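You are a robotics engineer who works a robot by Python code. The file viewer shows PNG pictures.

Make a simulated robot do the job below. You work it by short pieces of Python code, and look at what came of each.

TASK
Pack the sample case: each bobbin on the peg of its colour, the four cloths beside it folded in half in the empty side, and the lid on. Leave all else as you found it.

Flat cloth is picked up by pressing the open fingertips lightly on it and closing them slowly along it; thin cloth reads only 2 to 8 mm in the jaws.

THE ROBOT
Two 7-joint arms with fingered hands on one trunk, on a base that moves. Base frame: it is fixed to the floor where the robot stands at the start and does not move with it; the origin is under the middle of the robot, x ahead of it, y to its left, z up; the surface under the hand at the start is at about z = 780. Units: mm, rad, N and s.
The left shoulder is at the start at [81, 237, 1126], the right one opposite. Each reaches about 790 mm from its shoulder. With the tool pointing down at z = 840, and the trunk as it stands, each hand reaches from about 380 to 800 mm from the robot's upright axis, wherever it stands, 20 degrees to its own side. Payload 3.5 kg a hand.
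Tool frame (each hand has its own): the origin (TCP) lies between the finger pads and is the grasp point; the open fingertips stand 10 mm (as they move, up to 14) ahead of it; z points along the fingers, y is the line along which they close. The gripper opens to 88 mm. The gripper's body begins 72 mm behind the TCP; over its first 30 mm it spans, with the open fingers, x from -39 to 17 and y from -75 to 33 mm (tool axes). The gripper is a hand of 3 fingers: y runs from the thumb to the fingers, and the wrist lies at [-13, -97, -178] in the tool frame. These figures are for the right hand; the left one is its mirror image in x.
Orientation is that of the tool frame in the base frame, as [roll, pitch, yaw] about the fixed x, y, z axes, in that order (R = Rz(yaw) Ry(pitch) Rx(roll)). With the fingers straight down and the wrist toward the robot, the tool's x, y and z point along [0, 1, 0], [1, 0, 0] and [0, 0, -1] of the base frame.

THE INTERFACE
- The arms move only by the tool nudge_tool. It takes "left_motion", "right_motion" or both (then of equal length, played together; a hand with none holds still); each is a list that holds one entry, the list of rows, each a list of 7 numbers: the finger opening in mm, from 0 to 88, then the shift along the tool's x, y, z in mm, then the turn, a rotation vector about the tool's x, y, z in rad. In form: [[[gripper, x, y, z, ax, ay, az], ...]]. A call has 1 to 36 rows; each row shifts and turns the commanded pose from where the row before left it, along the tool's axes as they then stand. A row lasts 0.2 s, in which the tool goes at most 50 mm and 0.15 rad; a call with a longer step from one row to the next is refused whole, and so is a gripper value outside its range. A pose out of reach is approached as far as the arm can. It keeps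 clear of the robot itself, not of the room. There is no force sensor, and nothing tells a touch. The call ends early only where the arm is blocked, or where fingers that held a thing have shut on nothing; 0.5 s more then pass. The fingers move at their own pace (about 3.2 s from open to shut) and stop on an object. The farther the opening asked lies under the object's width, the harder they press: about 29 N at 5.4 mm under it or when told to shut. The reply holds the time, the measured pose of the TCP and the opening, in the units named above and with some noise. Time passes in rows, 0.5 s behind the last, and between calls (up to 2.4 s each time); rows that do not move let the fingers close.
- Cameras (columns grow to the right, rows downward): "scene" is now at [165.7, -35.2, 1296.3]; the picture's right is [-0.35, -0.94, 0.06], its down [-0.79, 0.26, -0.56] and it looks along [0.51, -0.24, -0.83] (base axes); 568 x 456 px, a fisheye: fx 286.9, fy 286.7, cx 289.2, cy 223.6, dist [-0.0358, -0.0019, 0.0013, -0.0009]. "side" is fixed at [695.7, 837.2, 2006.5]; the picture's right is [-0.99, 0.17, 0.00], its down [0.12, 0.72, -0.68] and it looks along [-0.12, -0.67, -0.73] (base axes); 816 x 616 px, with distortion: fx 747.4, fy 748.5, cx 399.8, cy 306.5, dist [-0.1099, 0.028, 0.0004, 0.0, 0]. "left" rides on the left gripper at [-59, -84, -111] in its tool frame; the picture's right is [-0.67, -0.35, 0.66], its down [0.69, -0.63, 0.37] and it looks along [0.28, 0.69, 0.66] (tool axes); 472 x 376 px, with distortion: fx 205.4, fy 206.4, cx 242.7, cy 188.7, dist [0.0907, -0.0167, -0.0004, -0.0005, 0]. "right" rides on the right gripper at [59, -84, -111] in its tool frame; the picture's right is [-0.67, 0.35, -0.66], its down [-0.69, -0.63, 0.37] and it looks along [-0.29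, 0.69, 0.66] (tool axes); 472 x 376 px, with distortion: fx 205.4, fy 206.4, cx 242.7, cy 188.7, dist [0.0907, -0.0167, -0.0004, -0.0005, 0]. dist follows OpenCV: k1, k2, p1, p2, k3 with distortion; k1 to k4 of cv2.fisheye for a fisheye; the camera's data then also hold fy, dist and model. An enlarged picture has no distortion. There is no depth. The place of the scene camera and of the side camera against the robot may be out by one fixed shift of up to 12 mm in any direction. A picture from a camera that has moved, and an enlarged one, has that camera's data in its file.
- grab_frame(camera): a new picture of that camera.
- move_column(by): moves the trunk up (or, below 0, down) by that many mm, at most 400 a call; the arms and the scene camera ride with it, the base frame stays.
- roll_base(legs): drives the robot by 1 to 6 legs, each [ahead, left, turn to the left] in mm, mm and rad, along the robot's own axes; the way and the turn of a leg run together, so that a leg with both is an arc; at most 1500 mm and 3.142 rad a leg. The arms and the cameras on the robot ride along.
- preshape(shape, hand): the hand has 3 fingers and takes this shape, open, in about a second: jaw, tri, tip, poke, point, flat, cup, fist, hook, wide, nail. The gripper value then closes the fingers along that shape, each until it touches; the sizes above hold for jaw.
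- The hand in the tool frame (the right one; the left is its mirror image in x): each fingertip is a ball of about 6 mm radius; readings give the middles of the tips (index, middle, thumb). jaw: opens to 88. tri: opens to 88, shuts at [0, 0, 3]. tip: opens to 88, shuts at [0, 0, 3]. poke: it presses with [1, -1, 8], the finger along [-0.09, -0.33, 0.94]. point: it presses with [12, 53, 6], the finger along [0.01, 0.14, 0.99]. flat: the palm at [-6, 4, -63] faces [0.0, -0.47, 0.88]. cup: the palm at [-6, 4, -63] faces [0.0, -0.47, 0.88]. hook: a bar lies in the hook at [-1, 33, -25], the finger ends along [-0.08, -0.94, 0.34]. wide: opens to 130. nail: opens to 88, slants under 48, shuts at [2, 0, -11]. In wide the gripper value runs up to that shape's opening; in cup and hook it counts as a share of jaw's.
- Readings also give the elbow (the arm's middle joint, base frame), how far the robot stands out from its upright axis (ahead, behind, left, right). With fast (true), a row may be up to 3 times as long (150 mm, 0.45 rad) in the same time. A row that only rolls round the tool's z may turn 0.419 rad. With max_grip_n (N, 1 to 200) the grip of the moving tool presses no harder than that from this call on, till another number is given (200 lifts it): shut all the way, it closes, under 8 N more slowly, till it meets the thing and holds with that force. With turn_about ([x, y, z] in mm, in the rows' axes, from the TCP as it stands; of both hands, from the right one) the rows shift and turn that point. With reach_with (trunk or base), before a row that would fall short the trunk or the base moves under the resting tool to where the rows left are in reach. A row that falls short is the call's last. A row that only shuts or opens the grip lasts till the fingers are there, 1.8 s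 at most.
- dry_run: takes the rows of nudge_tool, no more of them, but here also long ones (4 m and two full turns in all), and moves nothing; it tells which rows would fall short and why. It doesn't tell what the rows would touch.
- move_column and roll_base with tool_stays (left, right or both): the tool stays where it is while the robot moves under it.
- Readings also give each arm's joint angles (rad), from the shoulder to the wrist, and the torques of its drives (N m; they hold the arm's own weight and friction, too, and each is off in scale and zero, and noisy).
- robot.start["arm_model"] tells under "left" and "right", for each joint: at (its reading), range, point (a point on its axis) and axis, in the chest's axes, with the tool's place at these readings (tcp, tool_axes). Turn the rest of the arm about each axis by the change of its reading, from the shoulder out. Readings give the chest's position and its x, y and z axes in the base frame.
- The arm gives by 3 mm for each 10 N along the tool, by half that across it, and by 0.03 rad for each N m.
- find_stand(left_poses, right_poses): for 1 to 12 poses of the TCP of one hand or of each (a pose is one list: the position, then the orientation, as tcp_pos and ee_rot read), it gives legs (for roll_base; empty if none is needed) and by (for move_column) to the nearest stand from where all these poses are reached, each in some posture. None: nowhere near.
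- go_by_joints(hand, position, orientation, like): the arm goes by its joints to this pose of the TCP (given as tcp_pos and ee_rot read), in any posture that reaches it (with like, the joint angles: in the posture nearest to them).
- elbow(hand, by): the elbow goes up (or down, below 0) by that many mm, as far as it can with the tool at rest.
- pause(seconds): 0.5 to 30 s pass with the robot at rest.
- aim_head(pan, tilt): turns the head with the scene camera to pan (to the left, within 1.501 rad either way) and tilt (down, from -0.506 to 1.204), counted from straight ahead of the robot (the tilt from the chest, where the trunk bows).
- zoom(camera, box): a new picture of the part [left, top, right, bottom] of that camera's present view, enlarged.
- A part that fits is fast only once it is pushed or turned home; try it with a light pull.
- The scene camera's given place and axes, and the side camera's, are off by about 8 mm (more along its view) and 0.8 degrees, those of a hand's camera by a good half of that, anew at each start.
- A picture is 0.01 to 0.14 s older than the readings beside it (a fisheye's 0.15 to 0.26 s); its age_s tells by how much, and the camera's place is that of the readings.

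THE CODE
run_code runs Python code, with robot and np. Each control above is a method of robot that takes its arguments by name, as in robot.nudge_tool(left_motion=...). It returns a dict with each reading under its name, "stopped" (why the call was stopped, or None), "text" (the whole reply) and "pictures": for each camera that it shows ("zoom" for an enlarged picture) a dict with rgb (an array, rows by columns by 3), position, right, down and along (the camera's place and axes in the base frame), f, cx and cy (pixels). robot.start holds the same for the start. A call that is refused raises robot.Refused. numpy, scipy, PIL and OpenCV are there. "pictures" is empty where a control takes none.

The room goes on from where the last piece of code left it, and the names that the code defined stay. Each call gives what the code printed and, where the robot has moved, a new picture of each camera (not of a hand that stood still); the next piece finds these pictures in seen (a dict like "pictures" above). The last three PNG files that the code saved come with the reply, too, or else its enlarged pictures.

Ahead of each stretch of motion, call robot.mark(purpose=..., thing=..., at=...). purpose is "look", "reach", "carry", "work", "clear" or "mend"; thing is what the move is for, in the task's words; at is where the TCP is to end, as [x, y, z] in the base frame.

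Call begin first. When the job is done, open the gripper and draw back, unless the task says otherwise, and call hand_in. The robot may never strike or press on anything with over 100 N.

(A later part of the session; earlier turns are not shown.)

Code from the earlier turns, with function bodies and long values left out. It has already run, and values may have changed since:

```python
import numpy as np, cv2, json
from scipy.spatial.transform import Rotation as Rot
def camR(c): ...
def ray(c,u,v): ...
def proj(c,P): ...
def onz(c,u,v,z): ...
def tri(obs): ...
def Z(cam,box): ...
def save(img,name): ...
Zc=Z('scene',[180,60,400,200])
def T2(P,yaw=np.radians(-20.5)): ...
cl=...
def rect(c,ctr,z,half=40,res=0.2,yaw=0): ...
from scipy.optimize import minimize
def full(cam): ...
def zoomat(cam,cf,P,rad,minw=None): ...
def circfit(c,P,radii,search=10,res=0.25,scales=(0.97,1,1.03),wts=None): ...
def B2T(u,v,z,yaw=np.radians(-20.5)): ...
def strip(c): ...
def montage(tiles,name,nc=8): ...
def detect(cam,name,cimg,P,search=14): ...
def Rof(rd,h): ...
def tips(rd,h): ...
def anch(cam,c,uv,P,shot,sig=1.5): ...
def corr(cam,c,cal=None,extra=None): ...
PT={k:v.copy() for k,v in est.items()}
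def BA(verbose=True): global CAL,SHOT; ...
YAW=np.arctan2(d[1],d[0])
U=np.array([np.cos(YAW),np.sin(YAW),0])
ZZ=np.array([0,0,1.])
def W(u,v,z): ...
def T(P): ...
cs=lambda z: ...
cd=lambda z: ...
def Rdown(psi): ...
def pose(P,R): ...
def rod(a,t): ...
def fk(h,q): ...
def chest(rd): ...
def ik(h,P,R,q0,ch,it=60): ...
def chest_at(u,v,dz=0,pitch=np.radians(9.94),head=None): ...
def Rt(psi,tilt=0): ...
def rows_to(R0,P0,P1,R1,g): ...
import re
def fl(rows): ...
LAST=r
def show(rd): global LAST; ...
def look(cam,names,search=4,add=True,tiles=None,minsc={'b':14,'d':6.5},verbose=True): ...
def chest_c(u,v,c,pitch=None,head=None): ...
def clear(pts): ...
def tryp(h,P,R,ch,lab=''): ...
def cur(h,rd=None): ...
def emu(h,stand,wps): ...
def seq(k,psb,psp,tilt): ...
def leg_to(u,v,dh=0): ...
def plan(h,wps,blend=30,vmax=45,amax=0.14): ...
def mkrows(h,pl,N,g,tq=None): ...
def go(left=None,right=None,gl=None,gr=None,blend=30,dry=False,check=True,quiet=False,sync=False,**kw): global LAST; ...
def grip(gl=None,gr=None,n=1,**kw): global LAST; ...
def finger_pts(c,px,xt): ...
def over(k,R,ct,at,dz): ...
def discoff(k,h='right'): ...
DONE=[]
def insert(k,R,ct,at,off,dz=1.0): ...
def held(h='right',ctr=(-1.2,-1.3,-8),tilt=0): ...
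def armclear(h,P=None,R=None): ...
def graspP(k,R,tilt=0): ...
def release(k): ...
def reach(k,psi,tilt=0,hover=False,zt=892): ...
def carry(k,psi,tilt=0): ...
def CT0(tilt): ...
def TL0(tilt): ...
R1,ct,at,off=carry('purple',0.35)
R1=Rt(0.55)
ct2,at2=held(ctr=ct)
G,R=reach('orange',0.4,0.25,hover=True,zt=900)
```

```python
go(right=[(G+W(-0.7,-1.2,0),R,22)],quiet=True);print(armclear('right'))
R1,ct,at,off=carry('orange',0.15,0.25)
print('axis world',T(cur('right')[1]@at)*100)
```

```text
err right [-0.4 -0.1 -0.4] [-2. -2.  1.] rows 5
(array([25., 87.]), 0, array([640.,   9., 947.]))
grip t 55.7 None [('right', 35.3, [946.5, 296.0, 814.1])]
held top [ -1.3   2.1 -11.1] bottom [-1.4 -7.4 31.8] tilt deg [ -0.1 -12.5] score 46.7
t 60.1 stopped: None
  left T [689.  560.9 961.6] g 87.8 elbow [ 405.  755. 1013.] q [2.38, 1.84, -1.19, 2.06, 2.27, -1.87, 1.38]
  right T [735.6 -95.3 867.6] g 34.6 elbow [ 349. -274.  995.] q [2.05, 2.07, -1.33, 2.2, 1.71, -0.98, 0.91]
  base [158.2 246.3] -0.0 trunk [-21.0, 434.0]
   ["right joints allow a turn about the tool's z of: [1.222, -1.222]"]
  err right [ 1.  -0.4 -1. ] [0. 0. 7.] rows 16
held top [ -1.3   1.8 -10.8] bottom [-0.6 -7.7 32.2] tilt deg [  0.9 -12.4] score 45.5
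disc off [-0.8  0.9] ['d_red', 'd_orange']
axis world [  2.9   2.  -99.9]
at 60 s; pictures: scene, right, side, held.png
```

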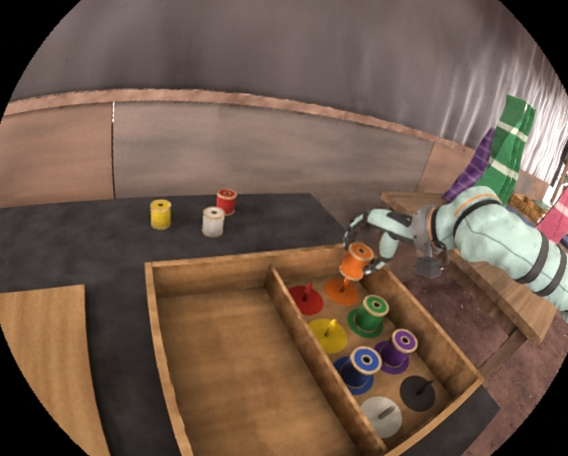

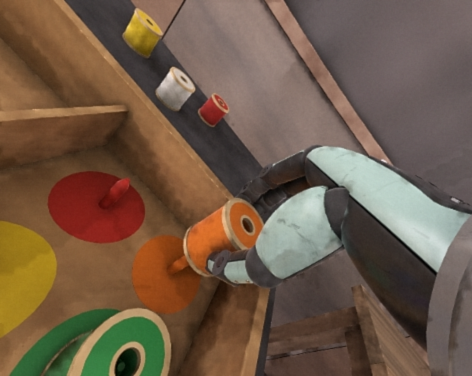

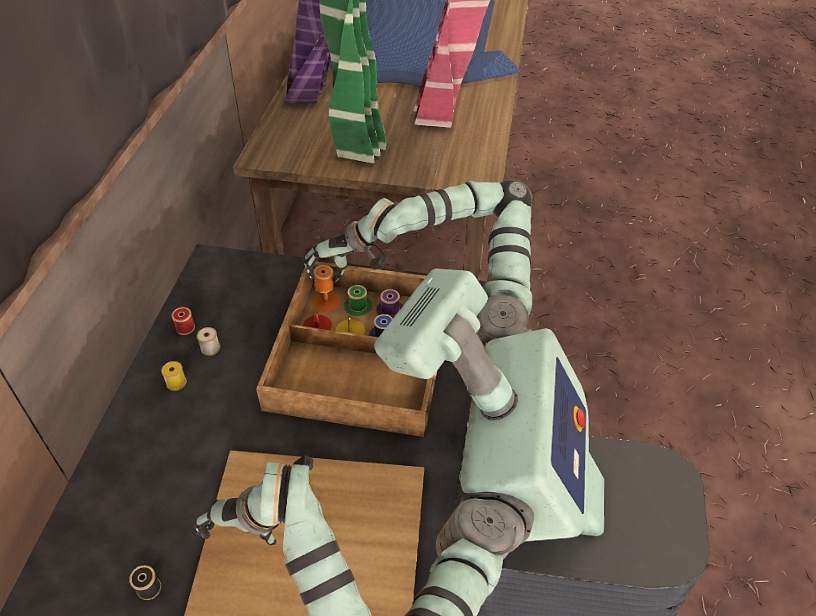

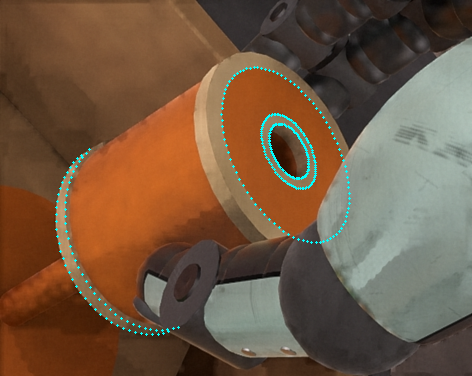

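```python
def upright(R,at,f=0.7):
    a=R@at;w=np.cross(a,[0,0,-1.]);return Rot.from_rotvec(w*f).as_matrix()@R
R1=upright(R1,at);r=insert('orange',R1,ct,at,off)
ct2,at2=held(ctr=ct,tilt=TL0(0.23))
assert abs(ct2[2]-ct[2])<2.5
release('orange');G,R=reach('yellow',0.26,0.25,zt=900)
R1,ct,at,off=carry('yellow',0.7,0.25)
print('axis world',T(cur('right')[1]@at)*100)
```

```text
t 61.7 stopped: None
  left T [688.9 560.8 961.7] g 87.8 elbow [ 405.  755. 1013.] q [2.38, 1.84, -1.19, 2.06, 2.27, -1.87, 1.38]
  right T [734.7 -93.9 822.4] g 34.6 elbow [ 355. -274.  994.] q [1.96, 2.06, -1.38, 2.25, 1.53, -0.89, 1.0]
  base [158.2 246.3] -0.0 trunk [-21.0, 434.0]
   ["right joints allow a turn about the tool's z of: [1.222, -1.396]"]
  err right [-0.2  0.2  0.4] [ 3.  3. -5.] rows 6
held top [ -1.3   1.9 -10.7] bottom [-0.6 -7.6 32.2] tilt deg [  0.9 -12.4] score 41.0
grip t 63.4 None [('right', 48.3, [733.2, -94.4, 821.9])]
  err right [1.6 1.  1.3] [ 2. -2.  2.] rows 16
arm clear (array([23., 85.]), 0, array([634., -45., 943.]))
grip t 69.1 None [('right', 35.0, [987.2, 184.9, 815.4])]
held top [-2.3  2.1 -9.9] bottom [-2.4 -7.4 33. ] tilt deg [ -0.1 -12.3] score 41.7
t 73.1 stopped: None
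  left T [688.9 560.8 961.7] g 87.8 elbow [ 406.  755. 1012.] q [2.38, 1.84, -1.19, 2.05, 2.28, -1.87, 1.39]
  right T [659.1 -18.5 869.7] g 34.3 elbow [ 317. -272.  999.] q [1.99, 2.18, -1.22, 2.35, 2.26, -0.83, 0.17]
  base [158.2 246.3] -0.0 trunk [-21.0, 434.0]
   ["right joints allow a turn about the tool's z of: [1.047, -0.698]"]
  err right [ 0.1  0.2 -0.1] [-5. -1. -1.] rows 15
held top [-3.   1.3 -9.4] bottom [-3.3 -8.2 33.6] tilt deg [ -0.4 -12.4] score 41.1
disc off [-1.  1.] ['d_yellow']
axis world [  3.2   1.2 -99.9]
at 73 s; pictures: scene, right, side, held.png
```

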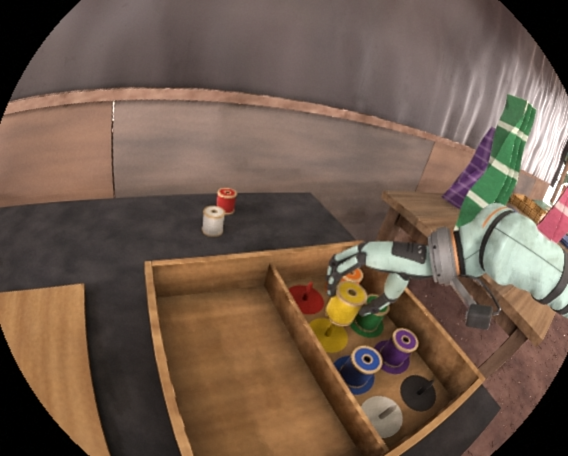

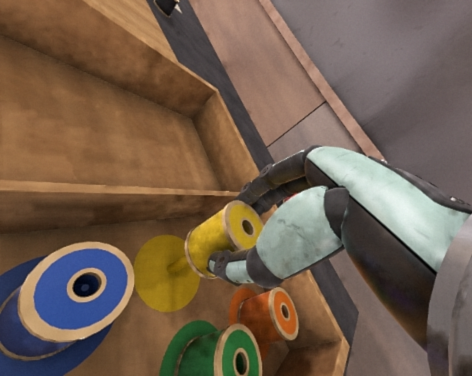

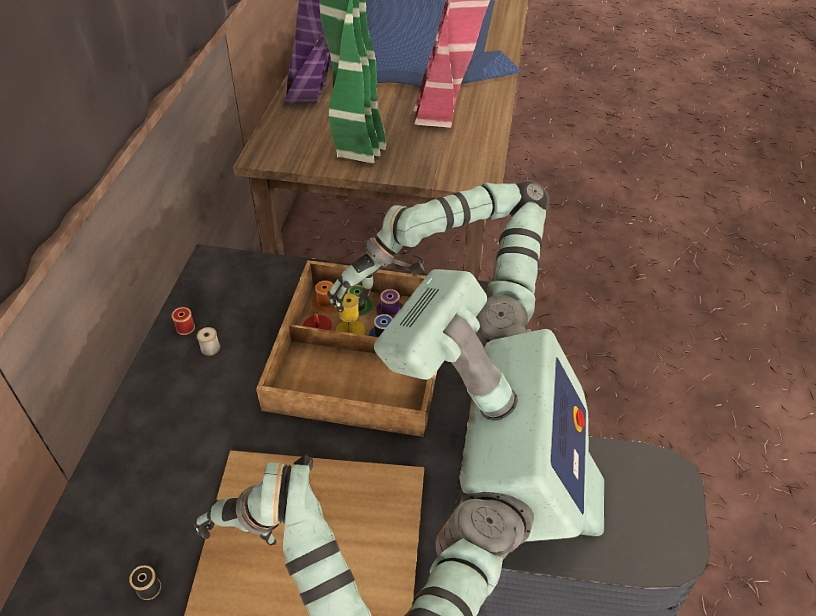

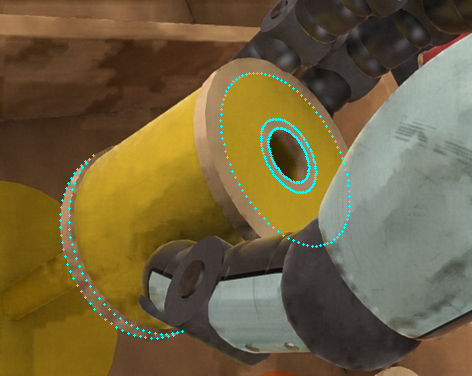

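```python
R1=upright(R1,at);r=insert('yellow',R1,ct,at,off)
ct2,at2=held(ctr=ct,tilt=TL0(0.23))
assert abs(ct2[2]-ct[2])<2.5
release('yellow');G,R=reach('red',0.04,0.28,zt=900)
R1,ct,at,off=carry('red',0.05,0.28)
print('axis world',T(cur('right')[1]@at)*100)
```

```text
t 74.7 stopped: None
  left T [688.8 560.8 961.7] g 87.8 elbow [ 406.  755. 1012.] q [2.38, 1.84, -1.19, 2.05, 2.28, -1.87, 1.39]
  right T [658.7 -16.5 823.4] g 34.3 elbow [ 321. -271. 1000.] q [1.9, 2.17, -1.3, 2.4, 2.11, -0.68, 0.14]
  base [158.2 246.3] -0.0 trunk [-21.0, 434.0]
   ["right joints allow a turn about the tool's z of: [0.349, -0.873]"]
  err right [-0.1 -0.4 -0.1] [ 0.  1. -3.] rows 6
held top [-3.   1.4 -9.3] bottom [-3.2 -8.1 33.6] tilt deg [ -0.3 -12.3] score 34.6
grip t 76.0 None [('right', 49.3, [658.8, -16.1, 823.0])]
  err right [0.  1.2 0.3] [4. 3. 6.] rows 15
arm clear (array([21., 83.]), 0, array([620., -94., 938.]))
grip t 81.2 None [('right', 36.8, [1025.5, 37.0, 813.9])]
held top [ -1.8   2.9 -11.4] bottom [-2.  -7.5 31.4] tilt deg [ -0.3 -13.6] score 47.9
t 85.0 stopped: None
  left T [688.9 561.  961.6] g 87.8 elbow [ 405.  755. 1013.] q [2.38, 1.84, -1.19, 2.06, 2.27, -1.87, 1.38]
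  right T [734.  -18.2 866.2] g 35.0 elbow [ 411. -265.  995.] q [2.04, 1.86, -1.22, 2.37, 1.51, -1.3, 1.52]
  base [158.2 246.3] -0.0 trunk [-21.0, 434.0]
   ["right joints allow a turn about the tool's z of: [0.873, -1.92]"]
  err right [ 0.1 -0.1 -2. ] [-2. -7. -5.] rows 13
held top [ -1.6   2.4 -10.9] bottom [-2.  -7.9 31.8] tilt deg [ -0.5 -13.5] score 52.3
disc off [-0.5  0.6] ['d_red']
axis world [  5.   -0.6 -99.9]
at 85 s; pictures: scene, right, side, held.png
```

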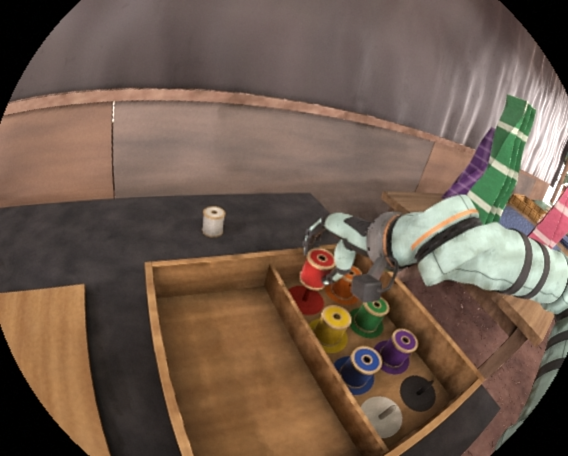

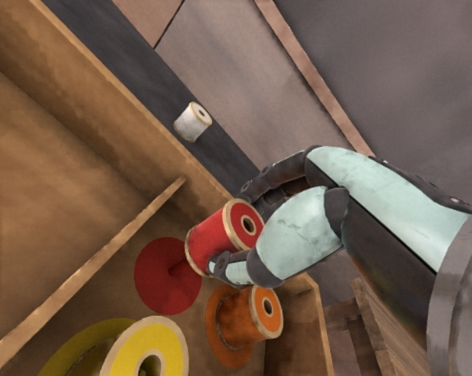

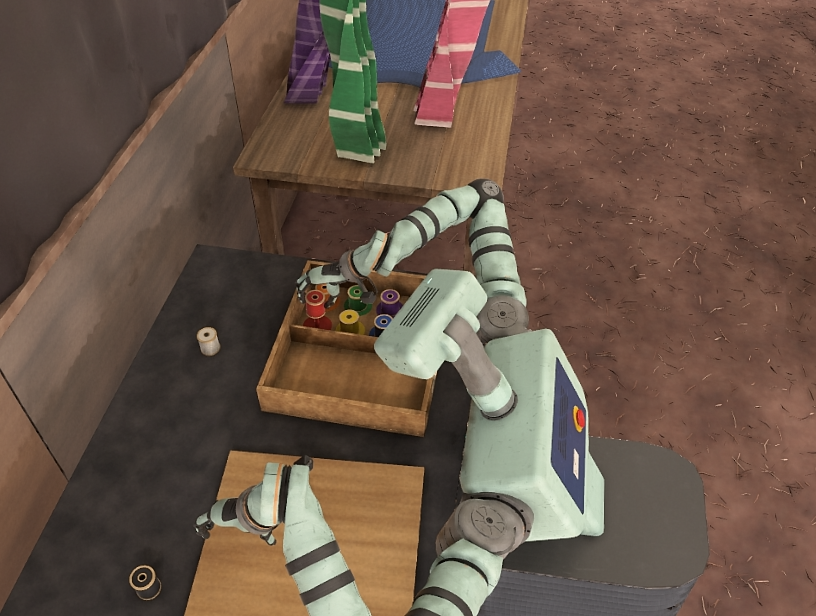

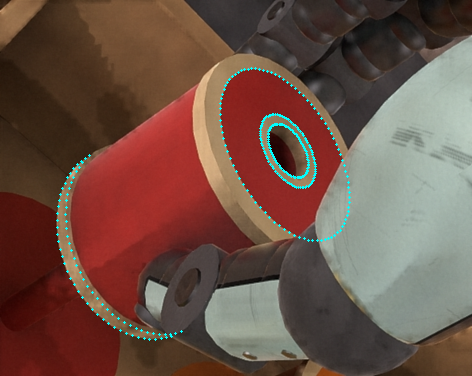

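```python
R1=upright(R1,at);r=insert('red',R1,ct,at,off)
ct2,at2=held(ctr=ct,tilt=TL0(0.25))
assert abs(ct2[2]-ct[2])<2.5
release('red');G,R=reach('white',0.1,0.0,zt=897)
grip(gr=20,max_grip_n=10);ct,at=held()
for stand in [(158,460),(158,520),(140,560),(120,520)]:
    w=PT['d_white'];b=PT['b_black'];k=PT['d_black']
    sh=np.array([stand[0]+175,stand[1]-238]);d=T(b)[:2]-sh;ps=np.arctan2(d[1],d[0])
    for psw,psk in((-0.7,-1.2),(-0.7,-0.7)):
        print(stand,round(np.linalg.norm(d)),psw,psk,emu('right',stand,[(W(800,stand[1]-300,915),Rt(0)),(w+[0,0,120],Rt(psw)),(w+[0,0,35],Rt(psw)),(w+[0,0,110],Rt(psw)),(W(760,300,900),Rt(0)),(b+[0,0,70],Rt(ps,.2)),(b-[0,0,10],Rt(ps,.2)),(b+[0,0,90],Rt(ps,.2)),(W(720,250,915),Rt(-.2,.2)),(k+[0,0,120],Rt(psk,.2)),(k+[0,0,35],Rt(psk,.2))]))
```

```text
t 86.7 stopped: None
  left T [688.8 560.9 961.7] g 87.8 elbow [ 405.  755. 1013.] q [2.38, 1.84, -1.19, 2.06, 2.27, -1.87, 1.38]
  right T [734.2 -17.3 821.9] g 34.6 elbow [ 417. -265.  988.] q [1.94, 1.84, -1.26, 2.39, 1.37, -1.23, 1.57]
  base [158.2 246.3] -0.0 trunk [-21.0, 434.0]
   ["right joints allow a turn about the tool's z of: [0.873, -2.094]"]
  err right [-0.7  0.2  0.1] [-2.  2.  0.] rows 6
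held top [ -1.6   2.3 -10.9] bottom [-1.7 -7.9 31.9] tilt deg [ -0.1 -13.2] score 45.5
grip t 87.8 None [('right', 50.8, [734.0, -17.3, 822.1])]
  err right [0.7 1.4 0.6] [-4. -3.  3.] rows 12
arm clear (array([30., 86.]), 0, array([615., -97., 962.]))
grip t 92.6 None [('right', 33.2, [949.9, 82.0, 816.6])]
held top [-3.7 -2.4 -8.7] bottom [-2.7 -2.7 35.3] tilt deg [ 1.3 -0.4] score 43.1
(158, 460) 659 -0.7 -1.2 row 6, 7, 8, 9 (row 6: joint 2 at its end (1 is at the shoulder); short by 291.0 mm and 0.576 rad; another posture of the arm reaches the last pose
(158, 460) 659 -0.7 -0.7 row 6, 7, 8, 9 (row 6: joint 2 at its end (1 is at the shoulder); short by 291.0 mm and 0.576 rad; another posture of the arm reaches the last pose
(158, 520) 626 -0.7 -1.2 row 6, 7, 8, 9 (row 6: joint 2 at its end (1 is at the shoulder); short by 226.0 mm and 0.401 rad; another posture of the arm reaches the last pose
(158, 520) 626 -0.7 -0.7 row 6, 7, 8, 9 (row 6: joint 2 at its end (1 is at the shoulder); short by 226.0 mm and 0.401 rad; another posture of the arm reaches the last pose
(140, 560) 622 -0.7 -1.2 row 6, 7, 8, 9 (row 6: joint 2 at its end (1 is at the shoulder); short by 200.0 mm and 0.314 rad; another posture of the arm reaches the last pose
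(140, 560) 622 -0.7 -0.7 row 6, 7, 8, 9 (row 6: joint 2 at its end (1 is at the shoulder); short by 200.0 mm and 0.314 rad; another posture of the arm reaches the last pose
(120, 520) 658 -0.7 -1.2 row 6, 7, 8, 9 (row 6: joint 2 at its end (1 is at the shoulder); short by 258.0 mm and 0.436 rad; another posture of the arm reaches the last pose
(120, 520) 658 -0.7 -0.7 row 6, 7, 8, 9 (row 6: joint 2 at its end (1 is at the shoulder); short by 258.0 mm and 0.436 rad; another posture of the arm reaches the last pose
at 93 s; pictures: scene, right, side, held.png
```

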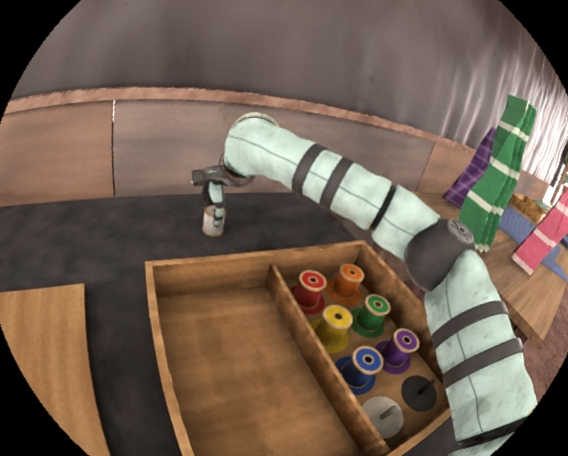

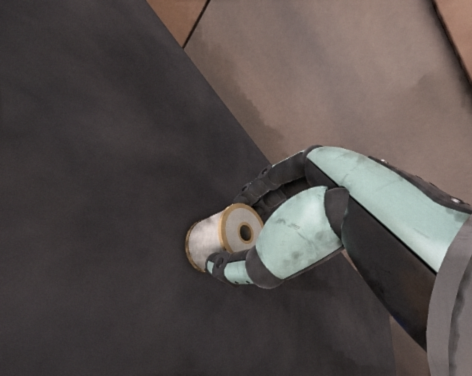

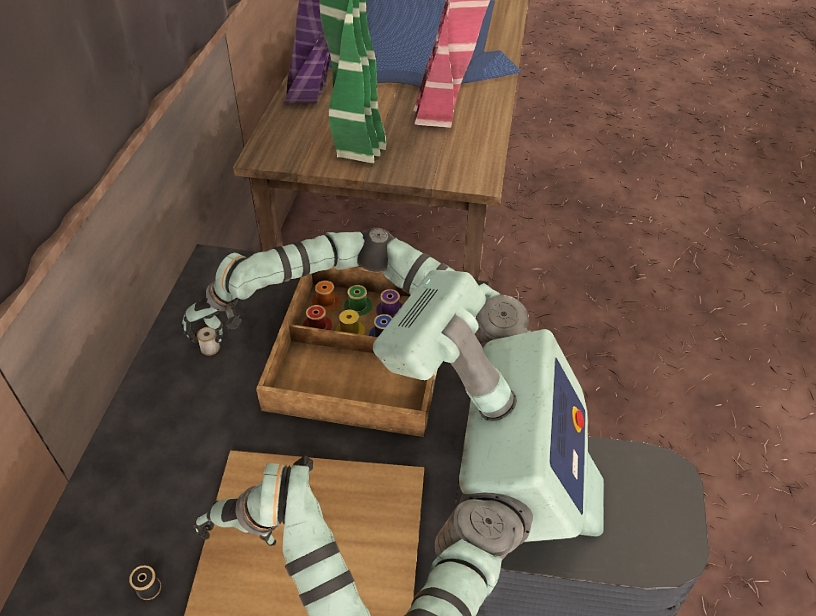

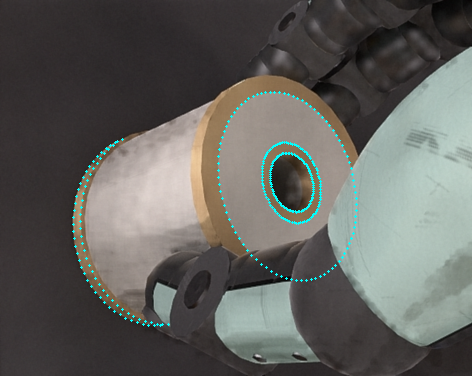

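```python
w=PT['d_white'];b=PT['b_black'];k=PT['d_black']
def rel(stand,x,y,z): return W(stand[0],stand[1],z)+rod(ZZ,YAW+stand[2])@np.array([x,y,0])
for stand in [(30,150,-0.42),(20,200,-0.5),(0,150,-0.42),(30,120,-0.45),(0,150,-0.55)]:
    for ps in (0.7,0.5,-0.6):
        print(stand,'white',ps,emu('right',stand,[(rel(stand,680,-200,915),Rt(stand[2]+0.2)),(w+[0,0,120],Rt(ps)),(w+[0,0,35],Rt(ps))]))
    for ps in (-1.25,):
        print(stand,'black',ps,emu('left',stand,[(rel(stand,680,250,915),Rt(stand[2]-0.2,.2)),(k+[0,0,120],Rt(ps,.2)),(k+[0,0,35],Rt(ps,.2))]))
print(emu('left',(158.2,246.3),[(b+[0,0,70],Rt(0,.2)),(b-[0,0,10],Rt(0,.2))]))
o=look('left',['b_black'],add=False);save(np.zeros((8,8,3),np.uint8),'n.png')
```

```text
(30, 150, -0.42) white 0.7 every row is in reach
(30, 150, -0.42) white 0.5 every row is in reach
(30, 150, -0.42) white -0.6 every row is in reach
(30, 150, -0.42) black -1.25 every row is in reach
(20, 200, -0.5) white 0.7 every row is in reach
(20, 200, -0.5) white 0.5 every row is in reach
(20, 200, -0.5) white -0.6 every row is in reach
(20, 200, -0.5) black -1.25 every row is in reach
(0, 150, -0.42) white 0.7 every row is in reach
(0, 150, -0.42) white 0.5 every row is in reach
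(0, 150, -0.42) white -0.6 every row is in reach
(0, 150, -0.42) black -1.25 every row is in reach
(30, 120, -0.45) white 0.7 every row is in reach
(30, 120, -0.45) white 0.5 every row is in reach
(30, 120, -0.45) white -0.6 every row is in reach
(30, 120, -0.45) black -1.25 every row is in reach
(0, 150, -0.55) white 0.7 every row is in reach
(0, 150, -0.55) white 0.5 every row is in reach
(0, 150, -0.55) white -0.6 every row is in reach
(0, 150, -0.55) black -1.25 every row is in reach
every row is in reach
left b_black off [-1.2 -1.3] 0.989 35.8 ok
at 93 s; pictures: scene, side, n.png
```

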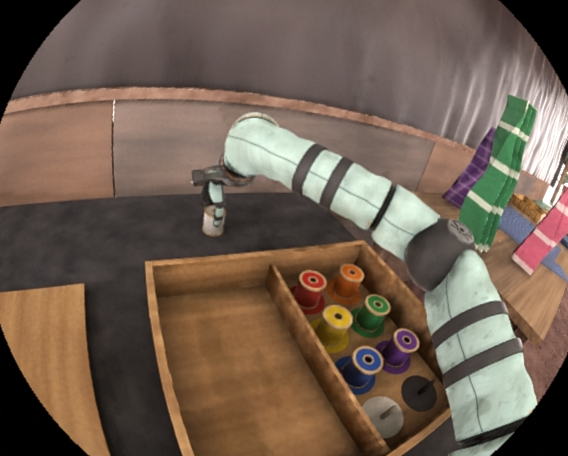

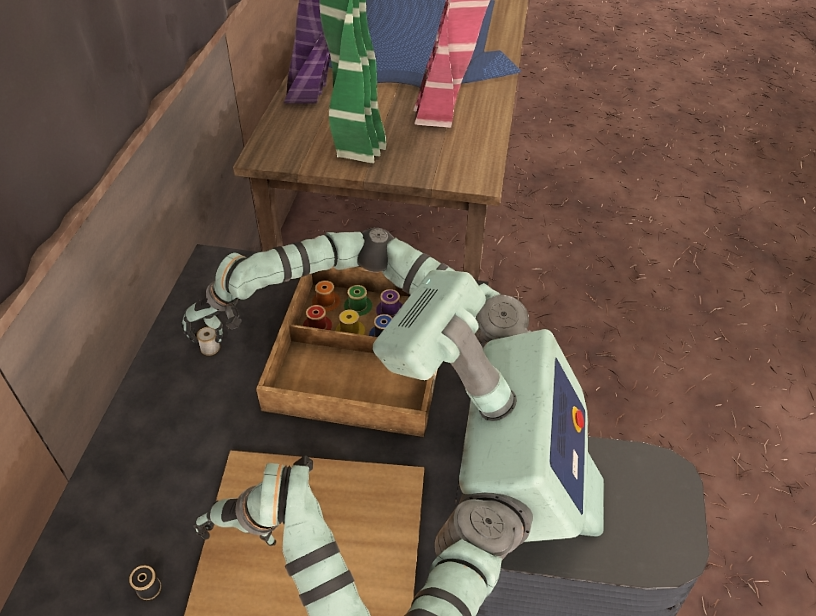

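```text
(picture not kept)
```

```python
ctW,atW=ct,at
P,R=cur('right');RL=Rt(0,0.2);GL=b+W(-0.8,-1.0,-9.6)-1.2*RL[:,0]+1.0*U
robot.mark(purpose='reach',thing='black bobbin',at=list(GL))
go(right=[(P+[0,0,105],R,30),(W(820,110,921),Rt(0.3))],left=[(GL+[0,0,70],RL),(GL,RL,20)],gl=62,blend=25)
grip(gl=20,max_grip_n=10)
c0=CT0(0.2)*np.array([-1,1,1]);ctK,atK=held('left',ctr=c0,tilt=TL0(0.2))
robot.mark(purpose='carry',thing='black bobbin',at=list(W(800,480,921)))
go(left=[(GL+[0,0,105],RL,30),(W(810,500,921),Rt(-0.25,0.2))],blend=40)
```

```text
t 95.4 stopped: None
  left T [868.5 603.9 815.5] g 61.9 elbow [473. 741. 972.] q [1.92, 1.62, -1.33, 1.72, 1.52, -1.0, 1.01]
  right T [820.1 109.5 920.9] g 31.5 elbow [ 562. -154. 1021.] q [2.29, 1.22, -1.26, 1.68, 2.0, -1.59, 1.2]
  base [158.2 246.3] -0.0 trunk [-21.0, 434.0]
   ["left joints allow a turn about the tool's z of: [1.92, -1.571]", "right joints allow a turn about the tool's z of: [1.745, -1.396]"]
  err left [ 0.7 -1.1  1. ] [-2.  0. -7.] rows 9
  err right [ 0.1 -0.5 -0.1] [ 9.  3. -2.] rows 9
grip t 96.9 None [('left', 34.6, [868.5, 604.1, 815.7])]
held top [ 2.1  1.3 -8.6] bottom [ 2.4 -6.2 34.8] tilt deg [ 0.3 -9.8] score 60.1
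t 98.7 stopped: None
  left T [810.2 499.6 920.8] g 34.3 elbow [ 476.  729. 1004.] q [2.18, 1.6, -1.24, 1.9, 1.82, -1.3, 1.02]
  right T [820.1 109.5 921. ] g 31.5 elbow [ 562. -154. 1021.] q [2.29, 1.22, -1.26, 1.68, 2.0, -1.59, 1.2]
  base [158.2 246.3] -0.0 trunk [-21.0, 434.0]
   ["left joints allow a turn about the tool's z of: [1.571, -1.92]"]
  err left [ 0.2 -0.4 -0.2] [ 7. -3.  7.] rows 7
at 99 s; pictures: scene, right, left, side, held.png
```

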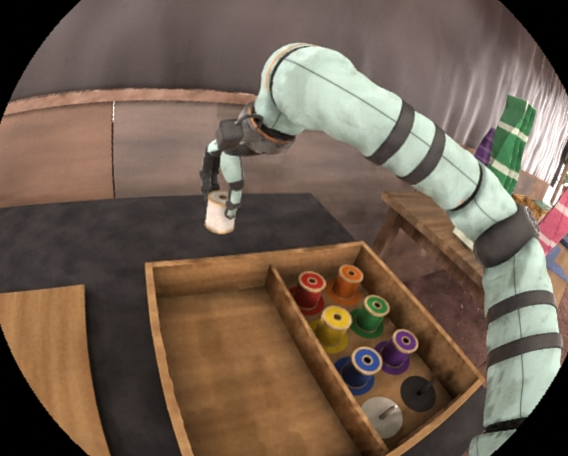

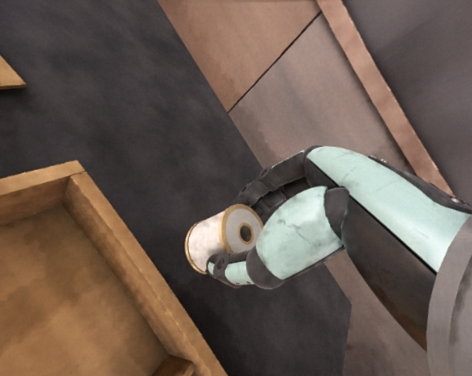

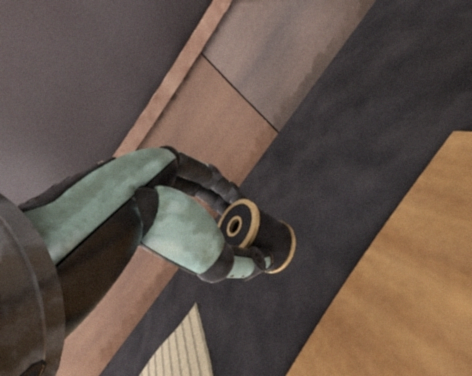

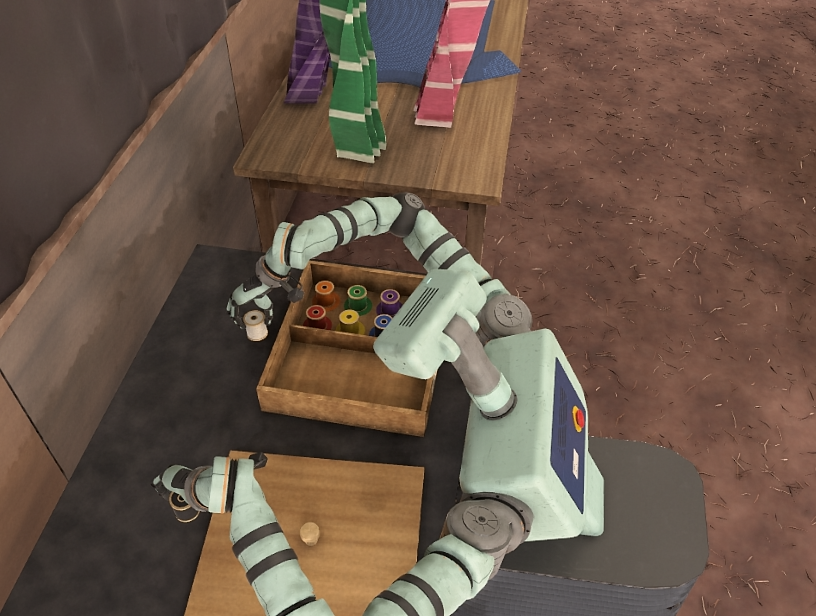

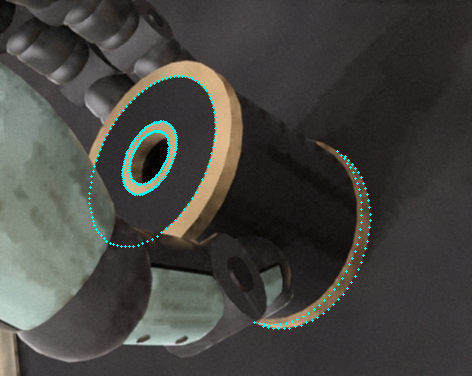

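```python
R1=Rt(0.7)
robot.mark(purpose='carry',thing='white bobbin',at=list(over('white',R1,ctW,atW,1)))
r=robot.roll_base(legs=[leg_to(20,200,-0.5)]);show(r)
Pp=over('white',R1,ctW,atW,48)
go(right=[(np.r_[Pp[:2],917],R1),(Pp,R1,22)],blend=22)
ct,at=held(ctr=ctW);off=discoff('white')
```

```text
t 100.9 stopped: None
  left T [710.6 116.5 921.5] g 33.2 elbow [ 526.  477. 1004.] q [2.18, 1.6, -1.24, 1.9, 1.83, -1.3, 1.02]
  right T [ 535.9 -232.4  921.7] g 31.5 elbow [ 184. -343. 1021.] q [2.29, 1.23, -1.26, 1.68, 2.0, -1.59, 1.2]
  base [ 18.4 204.1] -0.485 trunk [-21.0, 434.0]
t 103.9 stopped: None
  left T [711.6 117.5 920.7] g 34.3 elbow [ 526.  477. 1004.] q [2.18, 1.6, -1.24, 1.9, 1.83, -1.3, 1.02]
  right T [514.2 -16.1 871. ] g 31.1 elbow [ 268. -302.  980.] q [2.15, 0.9, -1.08, 1.84, 2.06, -1.4, 0.7]
  base [ 18.6 204.1] -0.485 trunk [-21.0, 434.0]
   ["right joints allow a turn about the tool's z of: [2.269, -1.222]"]
  err right [ 0.7 -0.3 -0.3] [-3.  3.  3.] rows 10
held top [-3.9 -2.9 -8.3] bottom [-2.3 -3.4 35.7] tilt deg [ 2.1 -0.7] score 43.0
disc off [-0.9 -0.3] ['d_white', 'd_black']
at 104 s; pictures: scene, right, left, side, held.png
```

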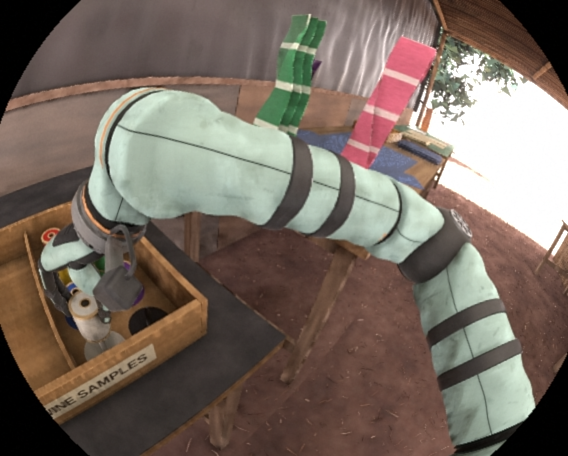

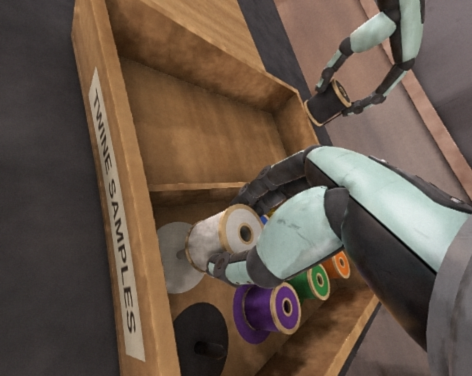

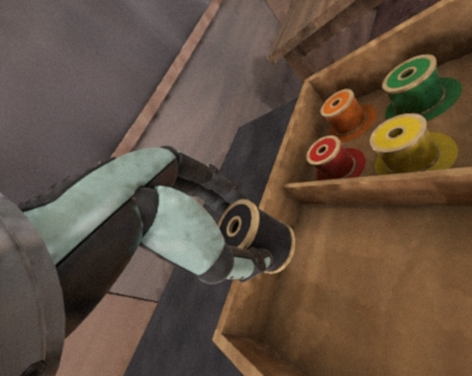

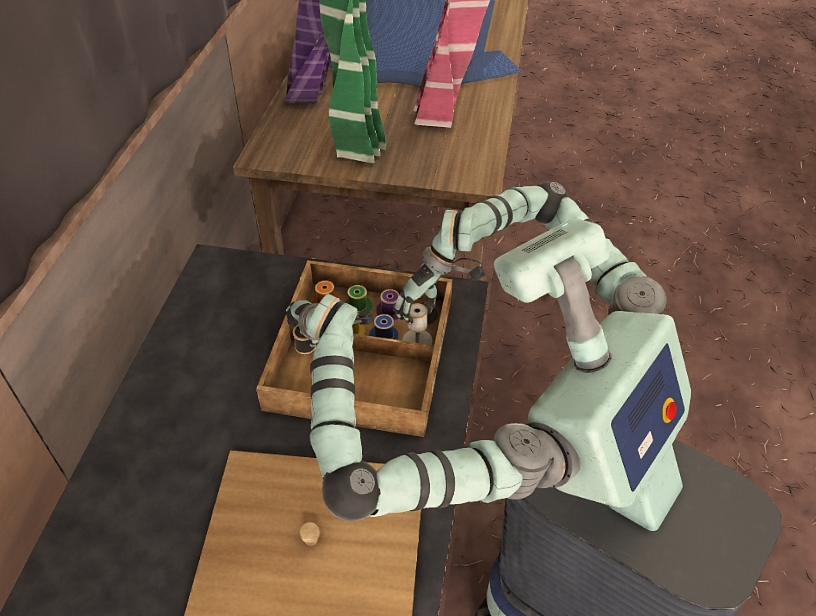

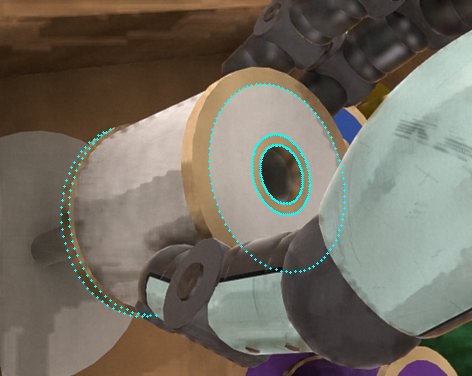

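```python
at=0.6*at+0.4*np.array([0,0,1.]);at/=np.linalg.norm(at)
r=insert('white',R1,ct,at,off)
ct2,at2=held(ctr=ct)
assert abs(ct2[2]-ct[2])<2.5
release('white')
P,R=cur('right');RK=Rt(-1.25,0.18);Pk=over('black',RK,ctK,atK,48)
st=(18.5,204.1,-0.485)
go(right=[(np.r_[P[:2],900],R,30),(rel(st,560,-230,950),Rt(-0.2))],gr=lambda s:50,blend=30)
robot.mark(purpose='carry',thing='black bobbin',at=list(over('black',RK,ctK,atK,1)))
go(left=[(np.r_[Pk[:2],917],RK),(Pk,RK,22)],blend=22)
ct,at=held('left',ctr=ctK,tilt=TL0(0.18));off=discoff('black','left');print('axis world',T(cur('left')[1]@at)*100)
```

```text
t 105.4 stopped: None
  left T [711.7 117.4 920.7] g 34.3 elbow [ 526.  477. 1004.] q [2.18, 1.6, -1.24, 1.9, 1.83, -1.3, 1.02]
  right T [513.1 -14.9 824.4] g 31.1 elbow [ 268. -309.  953.] q [2.05, 0.9, -1.11, 1.92, 1.92, -1.32, 0.72]
  base [ 18.6 204.1] -0.485 trunk [-21.0, 434.0]
   ["right joints allow a turn about the tool's z of: [2.269, -1.396]"]
  err right [ 0.8  0.5 -0.3] [-1. -4. -5.] rows 6
held top [-3.6 -2.9 -7.9] bottom [-2.  -3.1 36.1] tilt deg [ 2.1 -0.2] score 32.0
grip t 106.8 None [('right', 51.4, [513.0, -14.8, 824.7])]
t 109.3 stopped: None
  left T [711.4 116.8 920.8] g 34.6 elbow [ 526.  477. 1004.] q [2.18, 1.6, -1.24, 1.9, 1.83, -1.3, 1.02]
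  right T [ 406.7 -262.   949.1] g 51.4 elbow [  66. -369. 1019.] q [2.29, 1.63, -1.13, 2.02, 2.22, -1.71, 1.23]
  base [ 18.6 204.1] -0.485 trunk [-21.0, 434.0]
   ["right joints allow a turn about the tool's z of: [1.396, -1.047]"]
  err right [-0.  -1.5 -0.9] [ 2. -2. -1.] rows 10
t 112.3 stopped: None
  left T [510.5 -96.7 870.9] g 33.9 elbow [ 571.  302. 1004.] q [2.24, 0.99, -1.25, 1.98, 1.64, -1.24, 1.24]
  right T [ 406.9 -262.5  949.5] g 51.4 elbow [  67. -369. 1019.] q [2.29, 1.62, -1.13, 2.02, 2.22, -1.71, 1.23]
  base [ 18.6 204.1] -0.485 trunk [-21.0, 434.0]
   ["left joints allow a turn about the tool's z of: [1.745, -1.92]"]
  err left [-0.3 -0.4 -0.4] [ 2. -2.  1.] rows 10
held top [ 2.3  0.4 -8.2] bottom [ 2.2 -6.4 35.3] tilt deg [-0.2 -8.8] score 59.0
disc off [-0.6 -0.1] ['d_black']
axis world [   0.6   -2.2 -100. ]
at 112 s; pictures: scene, right, left, side, held.png
```

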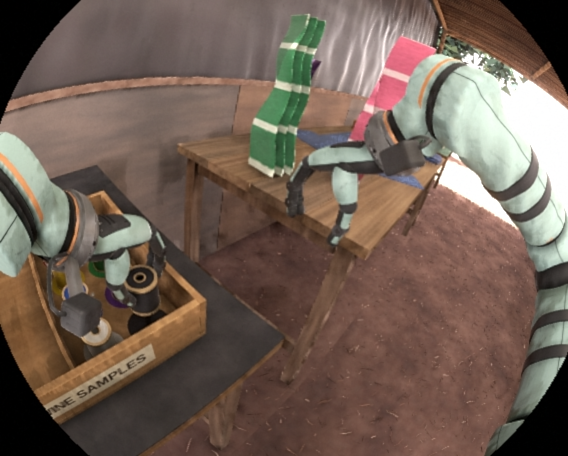

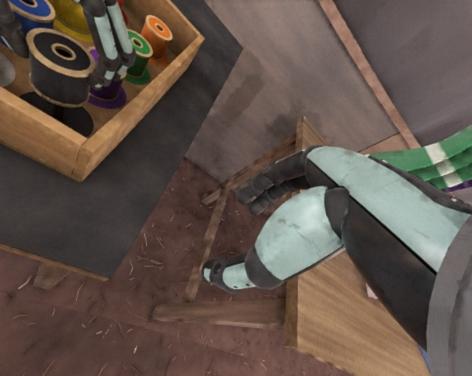

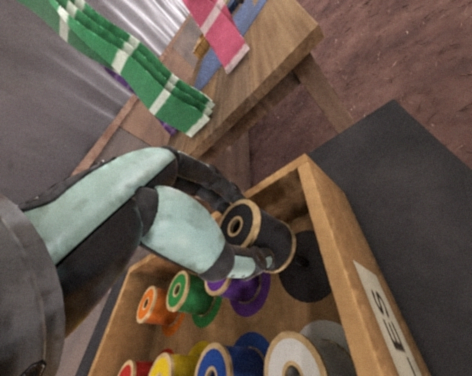

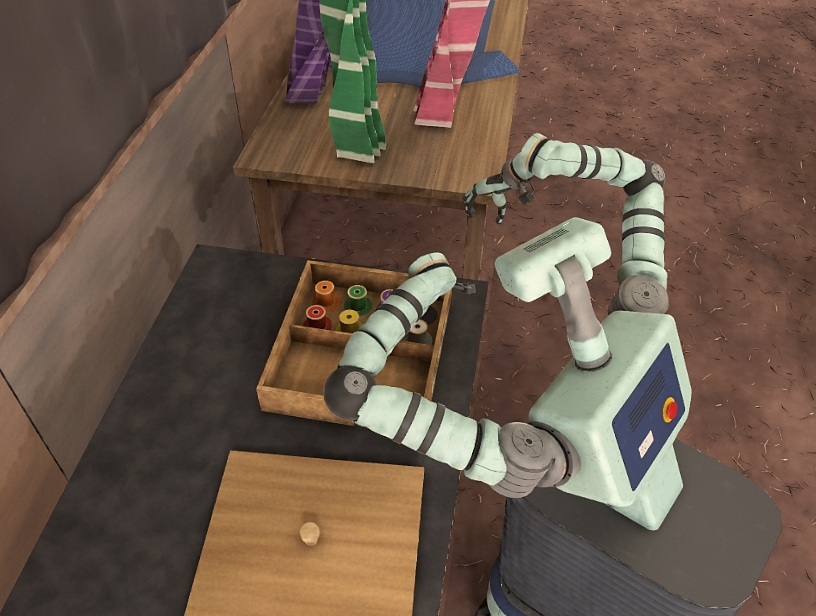

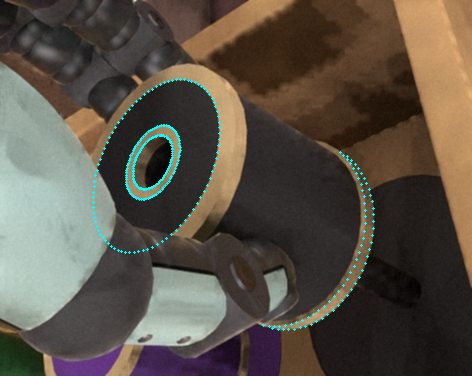

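```python
P1=over('black',RK,ct,at,41)+off;P2=PT['d_black']+off+[0,0,23]-RK@(ct+22*at)
go(left=[(P1,RK,8),(P2,RK,11)],blend=3)
ct2,at2=held('left',ctr=ct,tilt=TL0(0.16))
assert abs(ct2[2]-ct[2])<2.5
robot.mark(purpose='clear',thing='black bobbin',at=list(rel(st,600,170,950)))
grip(gl=50);DONE.append('black')
P,R=cur('left')
go(left=[(np.r_[P[:2],900],R,30),(rel(st,600,170,950),Rt(-0.6))],blend=30)
K1=zoomat('side',corr('side',full('side')),W(625,30,820),210);K2=zoomat('scene',corr('scene',full('scene')),W(600,-20,820),170)
save(K1['rgb'],'k1.png');save(K2['rgb'],'k2.png')
```

```text
t 113.8 stopped: None
  left T [510.4 -96.9 825.2] g 33.2 elbow [578. 300. 978.] q [2.14, 0.98, -1.28, 2.03, 1.49, -1.21, 1.29]
  right T [ 406.9 -262.5  949.5] g 51.4 elbow [  67. -369. 1019.] q [2.29, 1.62, -1.13, 2.02, 2.22, -1.71, 1.23]
  base [ 18.6 204.1] -0.485 trunk [-21.0, 434.0]
   ["left joints allow a turn about the tool's z of: [1.92, -1.92]"]
  err left [-0.   0.   0.3] [ 2. -2.  1.] rows 6
held top [ 2.4  0.5 -8.1] bottom [ 2.5 -5.8 35.4] tilt deg [ 0.1 -8.3] score 43.7
grip t 115.0 None [('left', 48.3, [510.6, -97.1, 825.3])]
t 117.4 stopped: None
  left T [629.3  76.3 948.8] g 48.3 elbow [ 534.  421. 1050.] q [2.49, 1.4, -1.38, 1.91, 2.1, -1.71, 1.5]
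  right T [ 407.  -262.   949.7] g 51.4 elbow [  67. -369. 1019.] q [2.29, 1.62, -1.13, 2.02, 2.22, -1.71, 1.23]
  base [ 18.6 204.1] -0.485 trunk [-21.0, 434.0]
   ["left joints allow a turn about the tool's z of: [1.396, -1.396]"]
  err left [ 0.8  1.5 -1.2] [-9.  2.  1.] rows 9
at 117 s; pictures: scene, left, side, held.png, k1.png, k2.png
```

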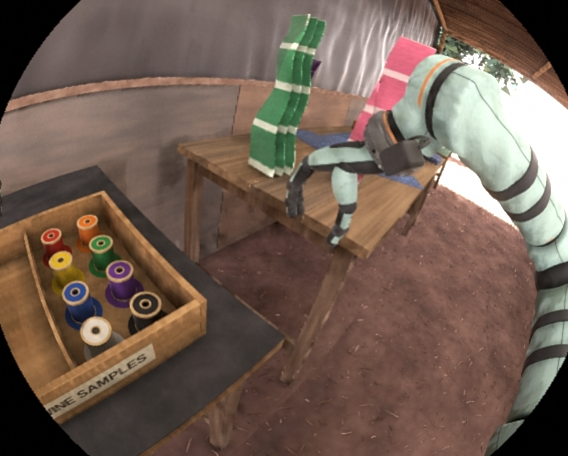

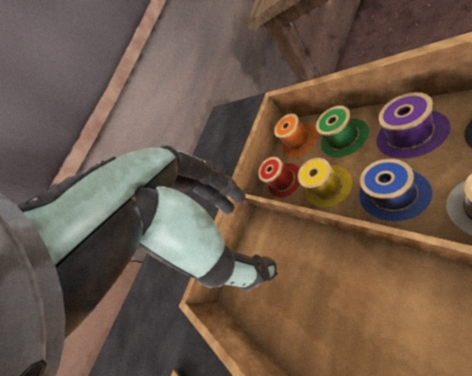

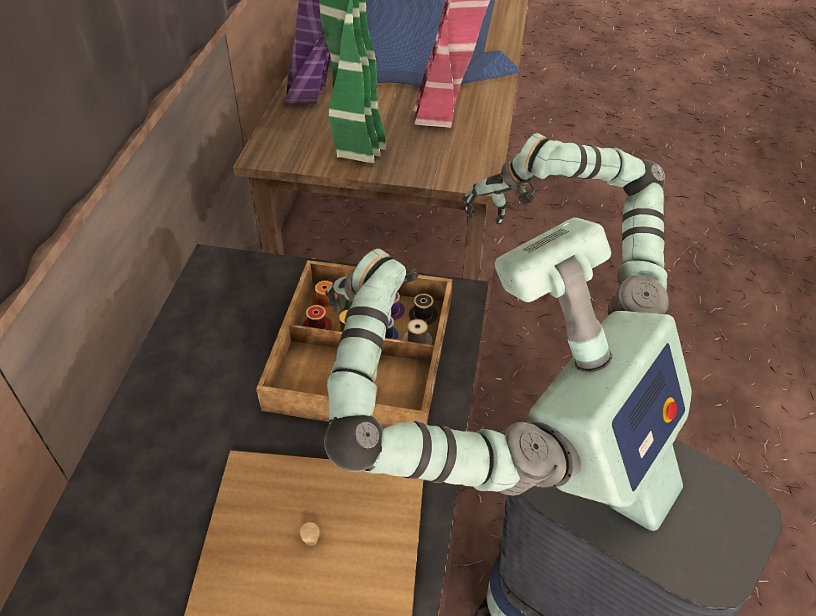

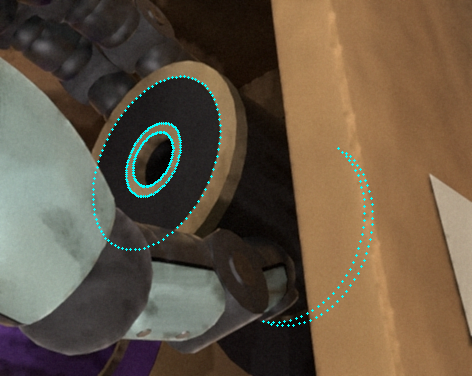

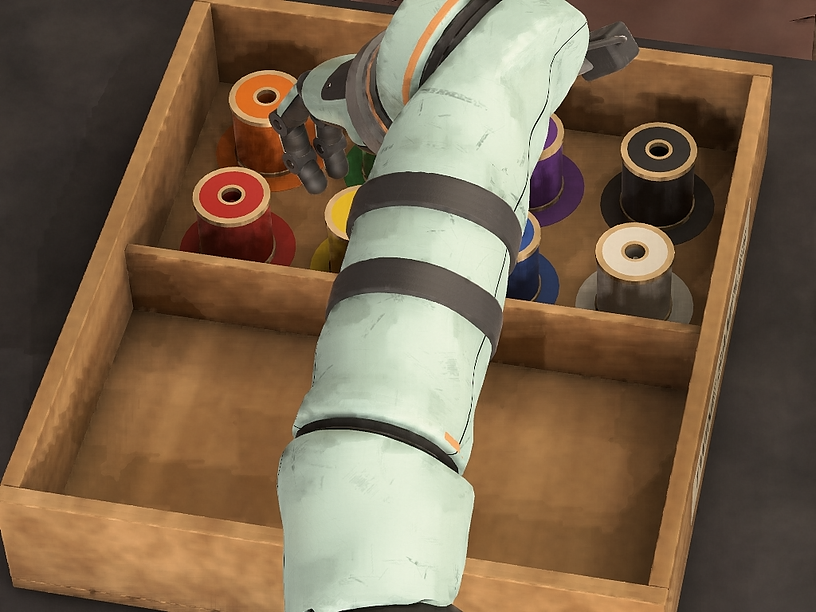

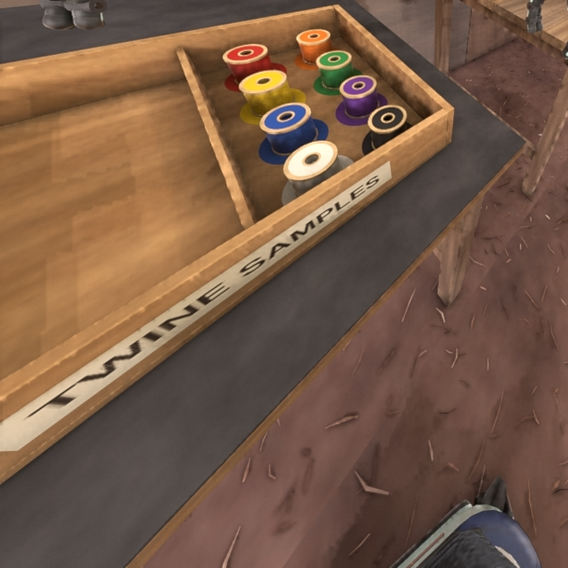

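```python
for k,v in cl.items():
    P=np.array([T(onz(cs(Zc),*p,782)) for p in v]); print(k,P[:,:2].round().tolist(),P.mean(0))
def pair(c,psi,half,tilt=0):
    R=Rt(psi,tilt);x=Rt(psi)[:,0];return (np.array(c)+half*x,R),(np.array(c)-half*x,R)
def emu2(segs):
    x,y,hd=LAST['robot x, y, heading'];rows={'left':[],'right':[]};S={h:cur(h) for h in rows}
    for stand,(l,r_) in segs:
        Rz=rod(ZZ,hd-YAW-stand[2]);b=W(stand[0],stand[1],0)
        for h,(P,R) in(('left',l),('right',r_)):
            P1=Rz@(P-b)+[x,y,0];R1=Rz@R;rows[h]+=rows_to(S[h][1],S[h][0],P1,R1,20);S[h]=(P1,R1)
    t=robot.dry_run(left_motion=fl(rows['left']),right_motion=fl(rows['right']))['text'].split('\n')
    return [re.sub(r'; (with reach_with|no clear|the last pose).*','',l)[:170] for l in t if 'fingertips' not in l]
for su in (0,-60):
  for sc_ in [(90,400,-0.6),(70,480,-0.7),(60,560,-0.85)]:
    sp=(su,835,0);hf=95
    segs=[(sp,pair(W(551,835,880),0,hf)),(sp,pair(W(551,835,790),0,hf)),(sp,pair(W(600,835,960),0,hf))]
    c0=rel(sc_,600-su,0,960);c1=W(623,250,950)
    for f in (0.25,0.5,0.75,1): segs.append((sc_,pair(c0+(c1-c0)*f,sc_[2]+(-np.pi/2-sc_[2])*f,hf)))
    segs+=[(sc_,pair(W(623,180,890),-np.pi/2,hf)),(sc_,pair(W(623,75,805),-np.pi/2,hf))]
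    print(su,sc_,emu2(segs))
save(np.zeros((8,8,3),np.uint8),'n.png');print(LAST['left_fingertips'],LAST['right_fingertips'])
```

```text
pink [[422.0, 1270.0], [673.0, 1264.0], [668.0, 1019.0], [419.0, 1027.0]] [ 545.7 1145.1  782. ]
green [[720.0, 1273.0], [972.0, 1268.0], [969.0, 1022.0], [717.0, 1026.0]] [ 844.7 1147.1  782. ]
teal [[422.0, 961.0], [672.0, 957.0], [672.0, 710.0], [421.0, 716.0]] [546.7 836.  782. ]
beige [[723.0, 965.0], [974.0, 955.0], [970.0, 717.0], [716.0, 717.0]] [845.7 838.3 782. ]
0 (90, 400, -0.6) ["right hand would fall short: row 6, 7, 8, 9 (row 6: the arm would meet the robot's body; short by 44.0 mm and 0.157 rad; another posture of the arm reaches the last pose"]
0 (70, 480, -0.7) ["right hand would fall short: row 7, 8 (row 7: the arm would meet the robot's body; short by 41.0 mm and 0.14 rad; another posture of the arm reaches the last pose"]
0 (60, 560, -0.85) ["right hand would fall short: row 7 (row 7: the arm would meet the robot's body; short by 21.0 mm and 0.052 rad; another posture of the arm reaches the last pose"]
-60 (90, 400, -0.6) ["right hand would fall short: row 6, 7, 8, 9 (row 6: the arm would meet the robot's body; short by 9.0 mm and 0.035 rad; another posture of the arm reaches the last pose"]
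-60 (70, 480, -0.7) ["right hand would fall short: row 7, 8 (row 7: the arm would meet the robot's body; short by 34.0 mm and 0.105 rad; another posture of the arm reaches the last pose"]
-60 (60, 560, -0.85) ["right hand would fall short: row 7 (row 7: the arm would meet the robot's body; short by 23.0 mm and 0.052 rad; another posture of the arm reaches the last pose"]
[[-4.2, 29.6, 2.7], [8.8, 30.2, 2.8], [0.1, -31.4, 1.4]] [[5.0, 31.2, 3.8], [-10.0, 31.3, 3.2], [0.1, -31.8, 2.9]]
at 117 s; pictures: scene, side, n.png
```

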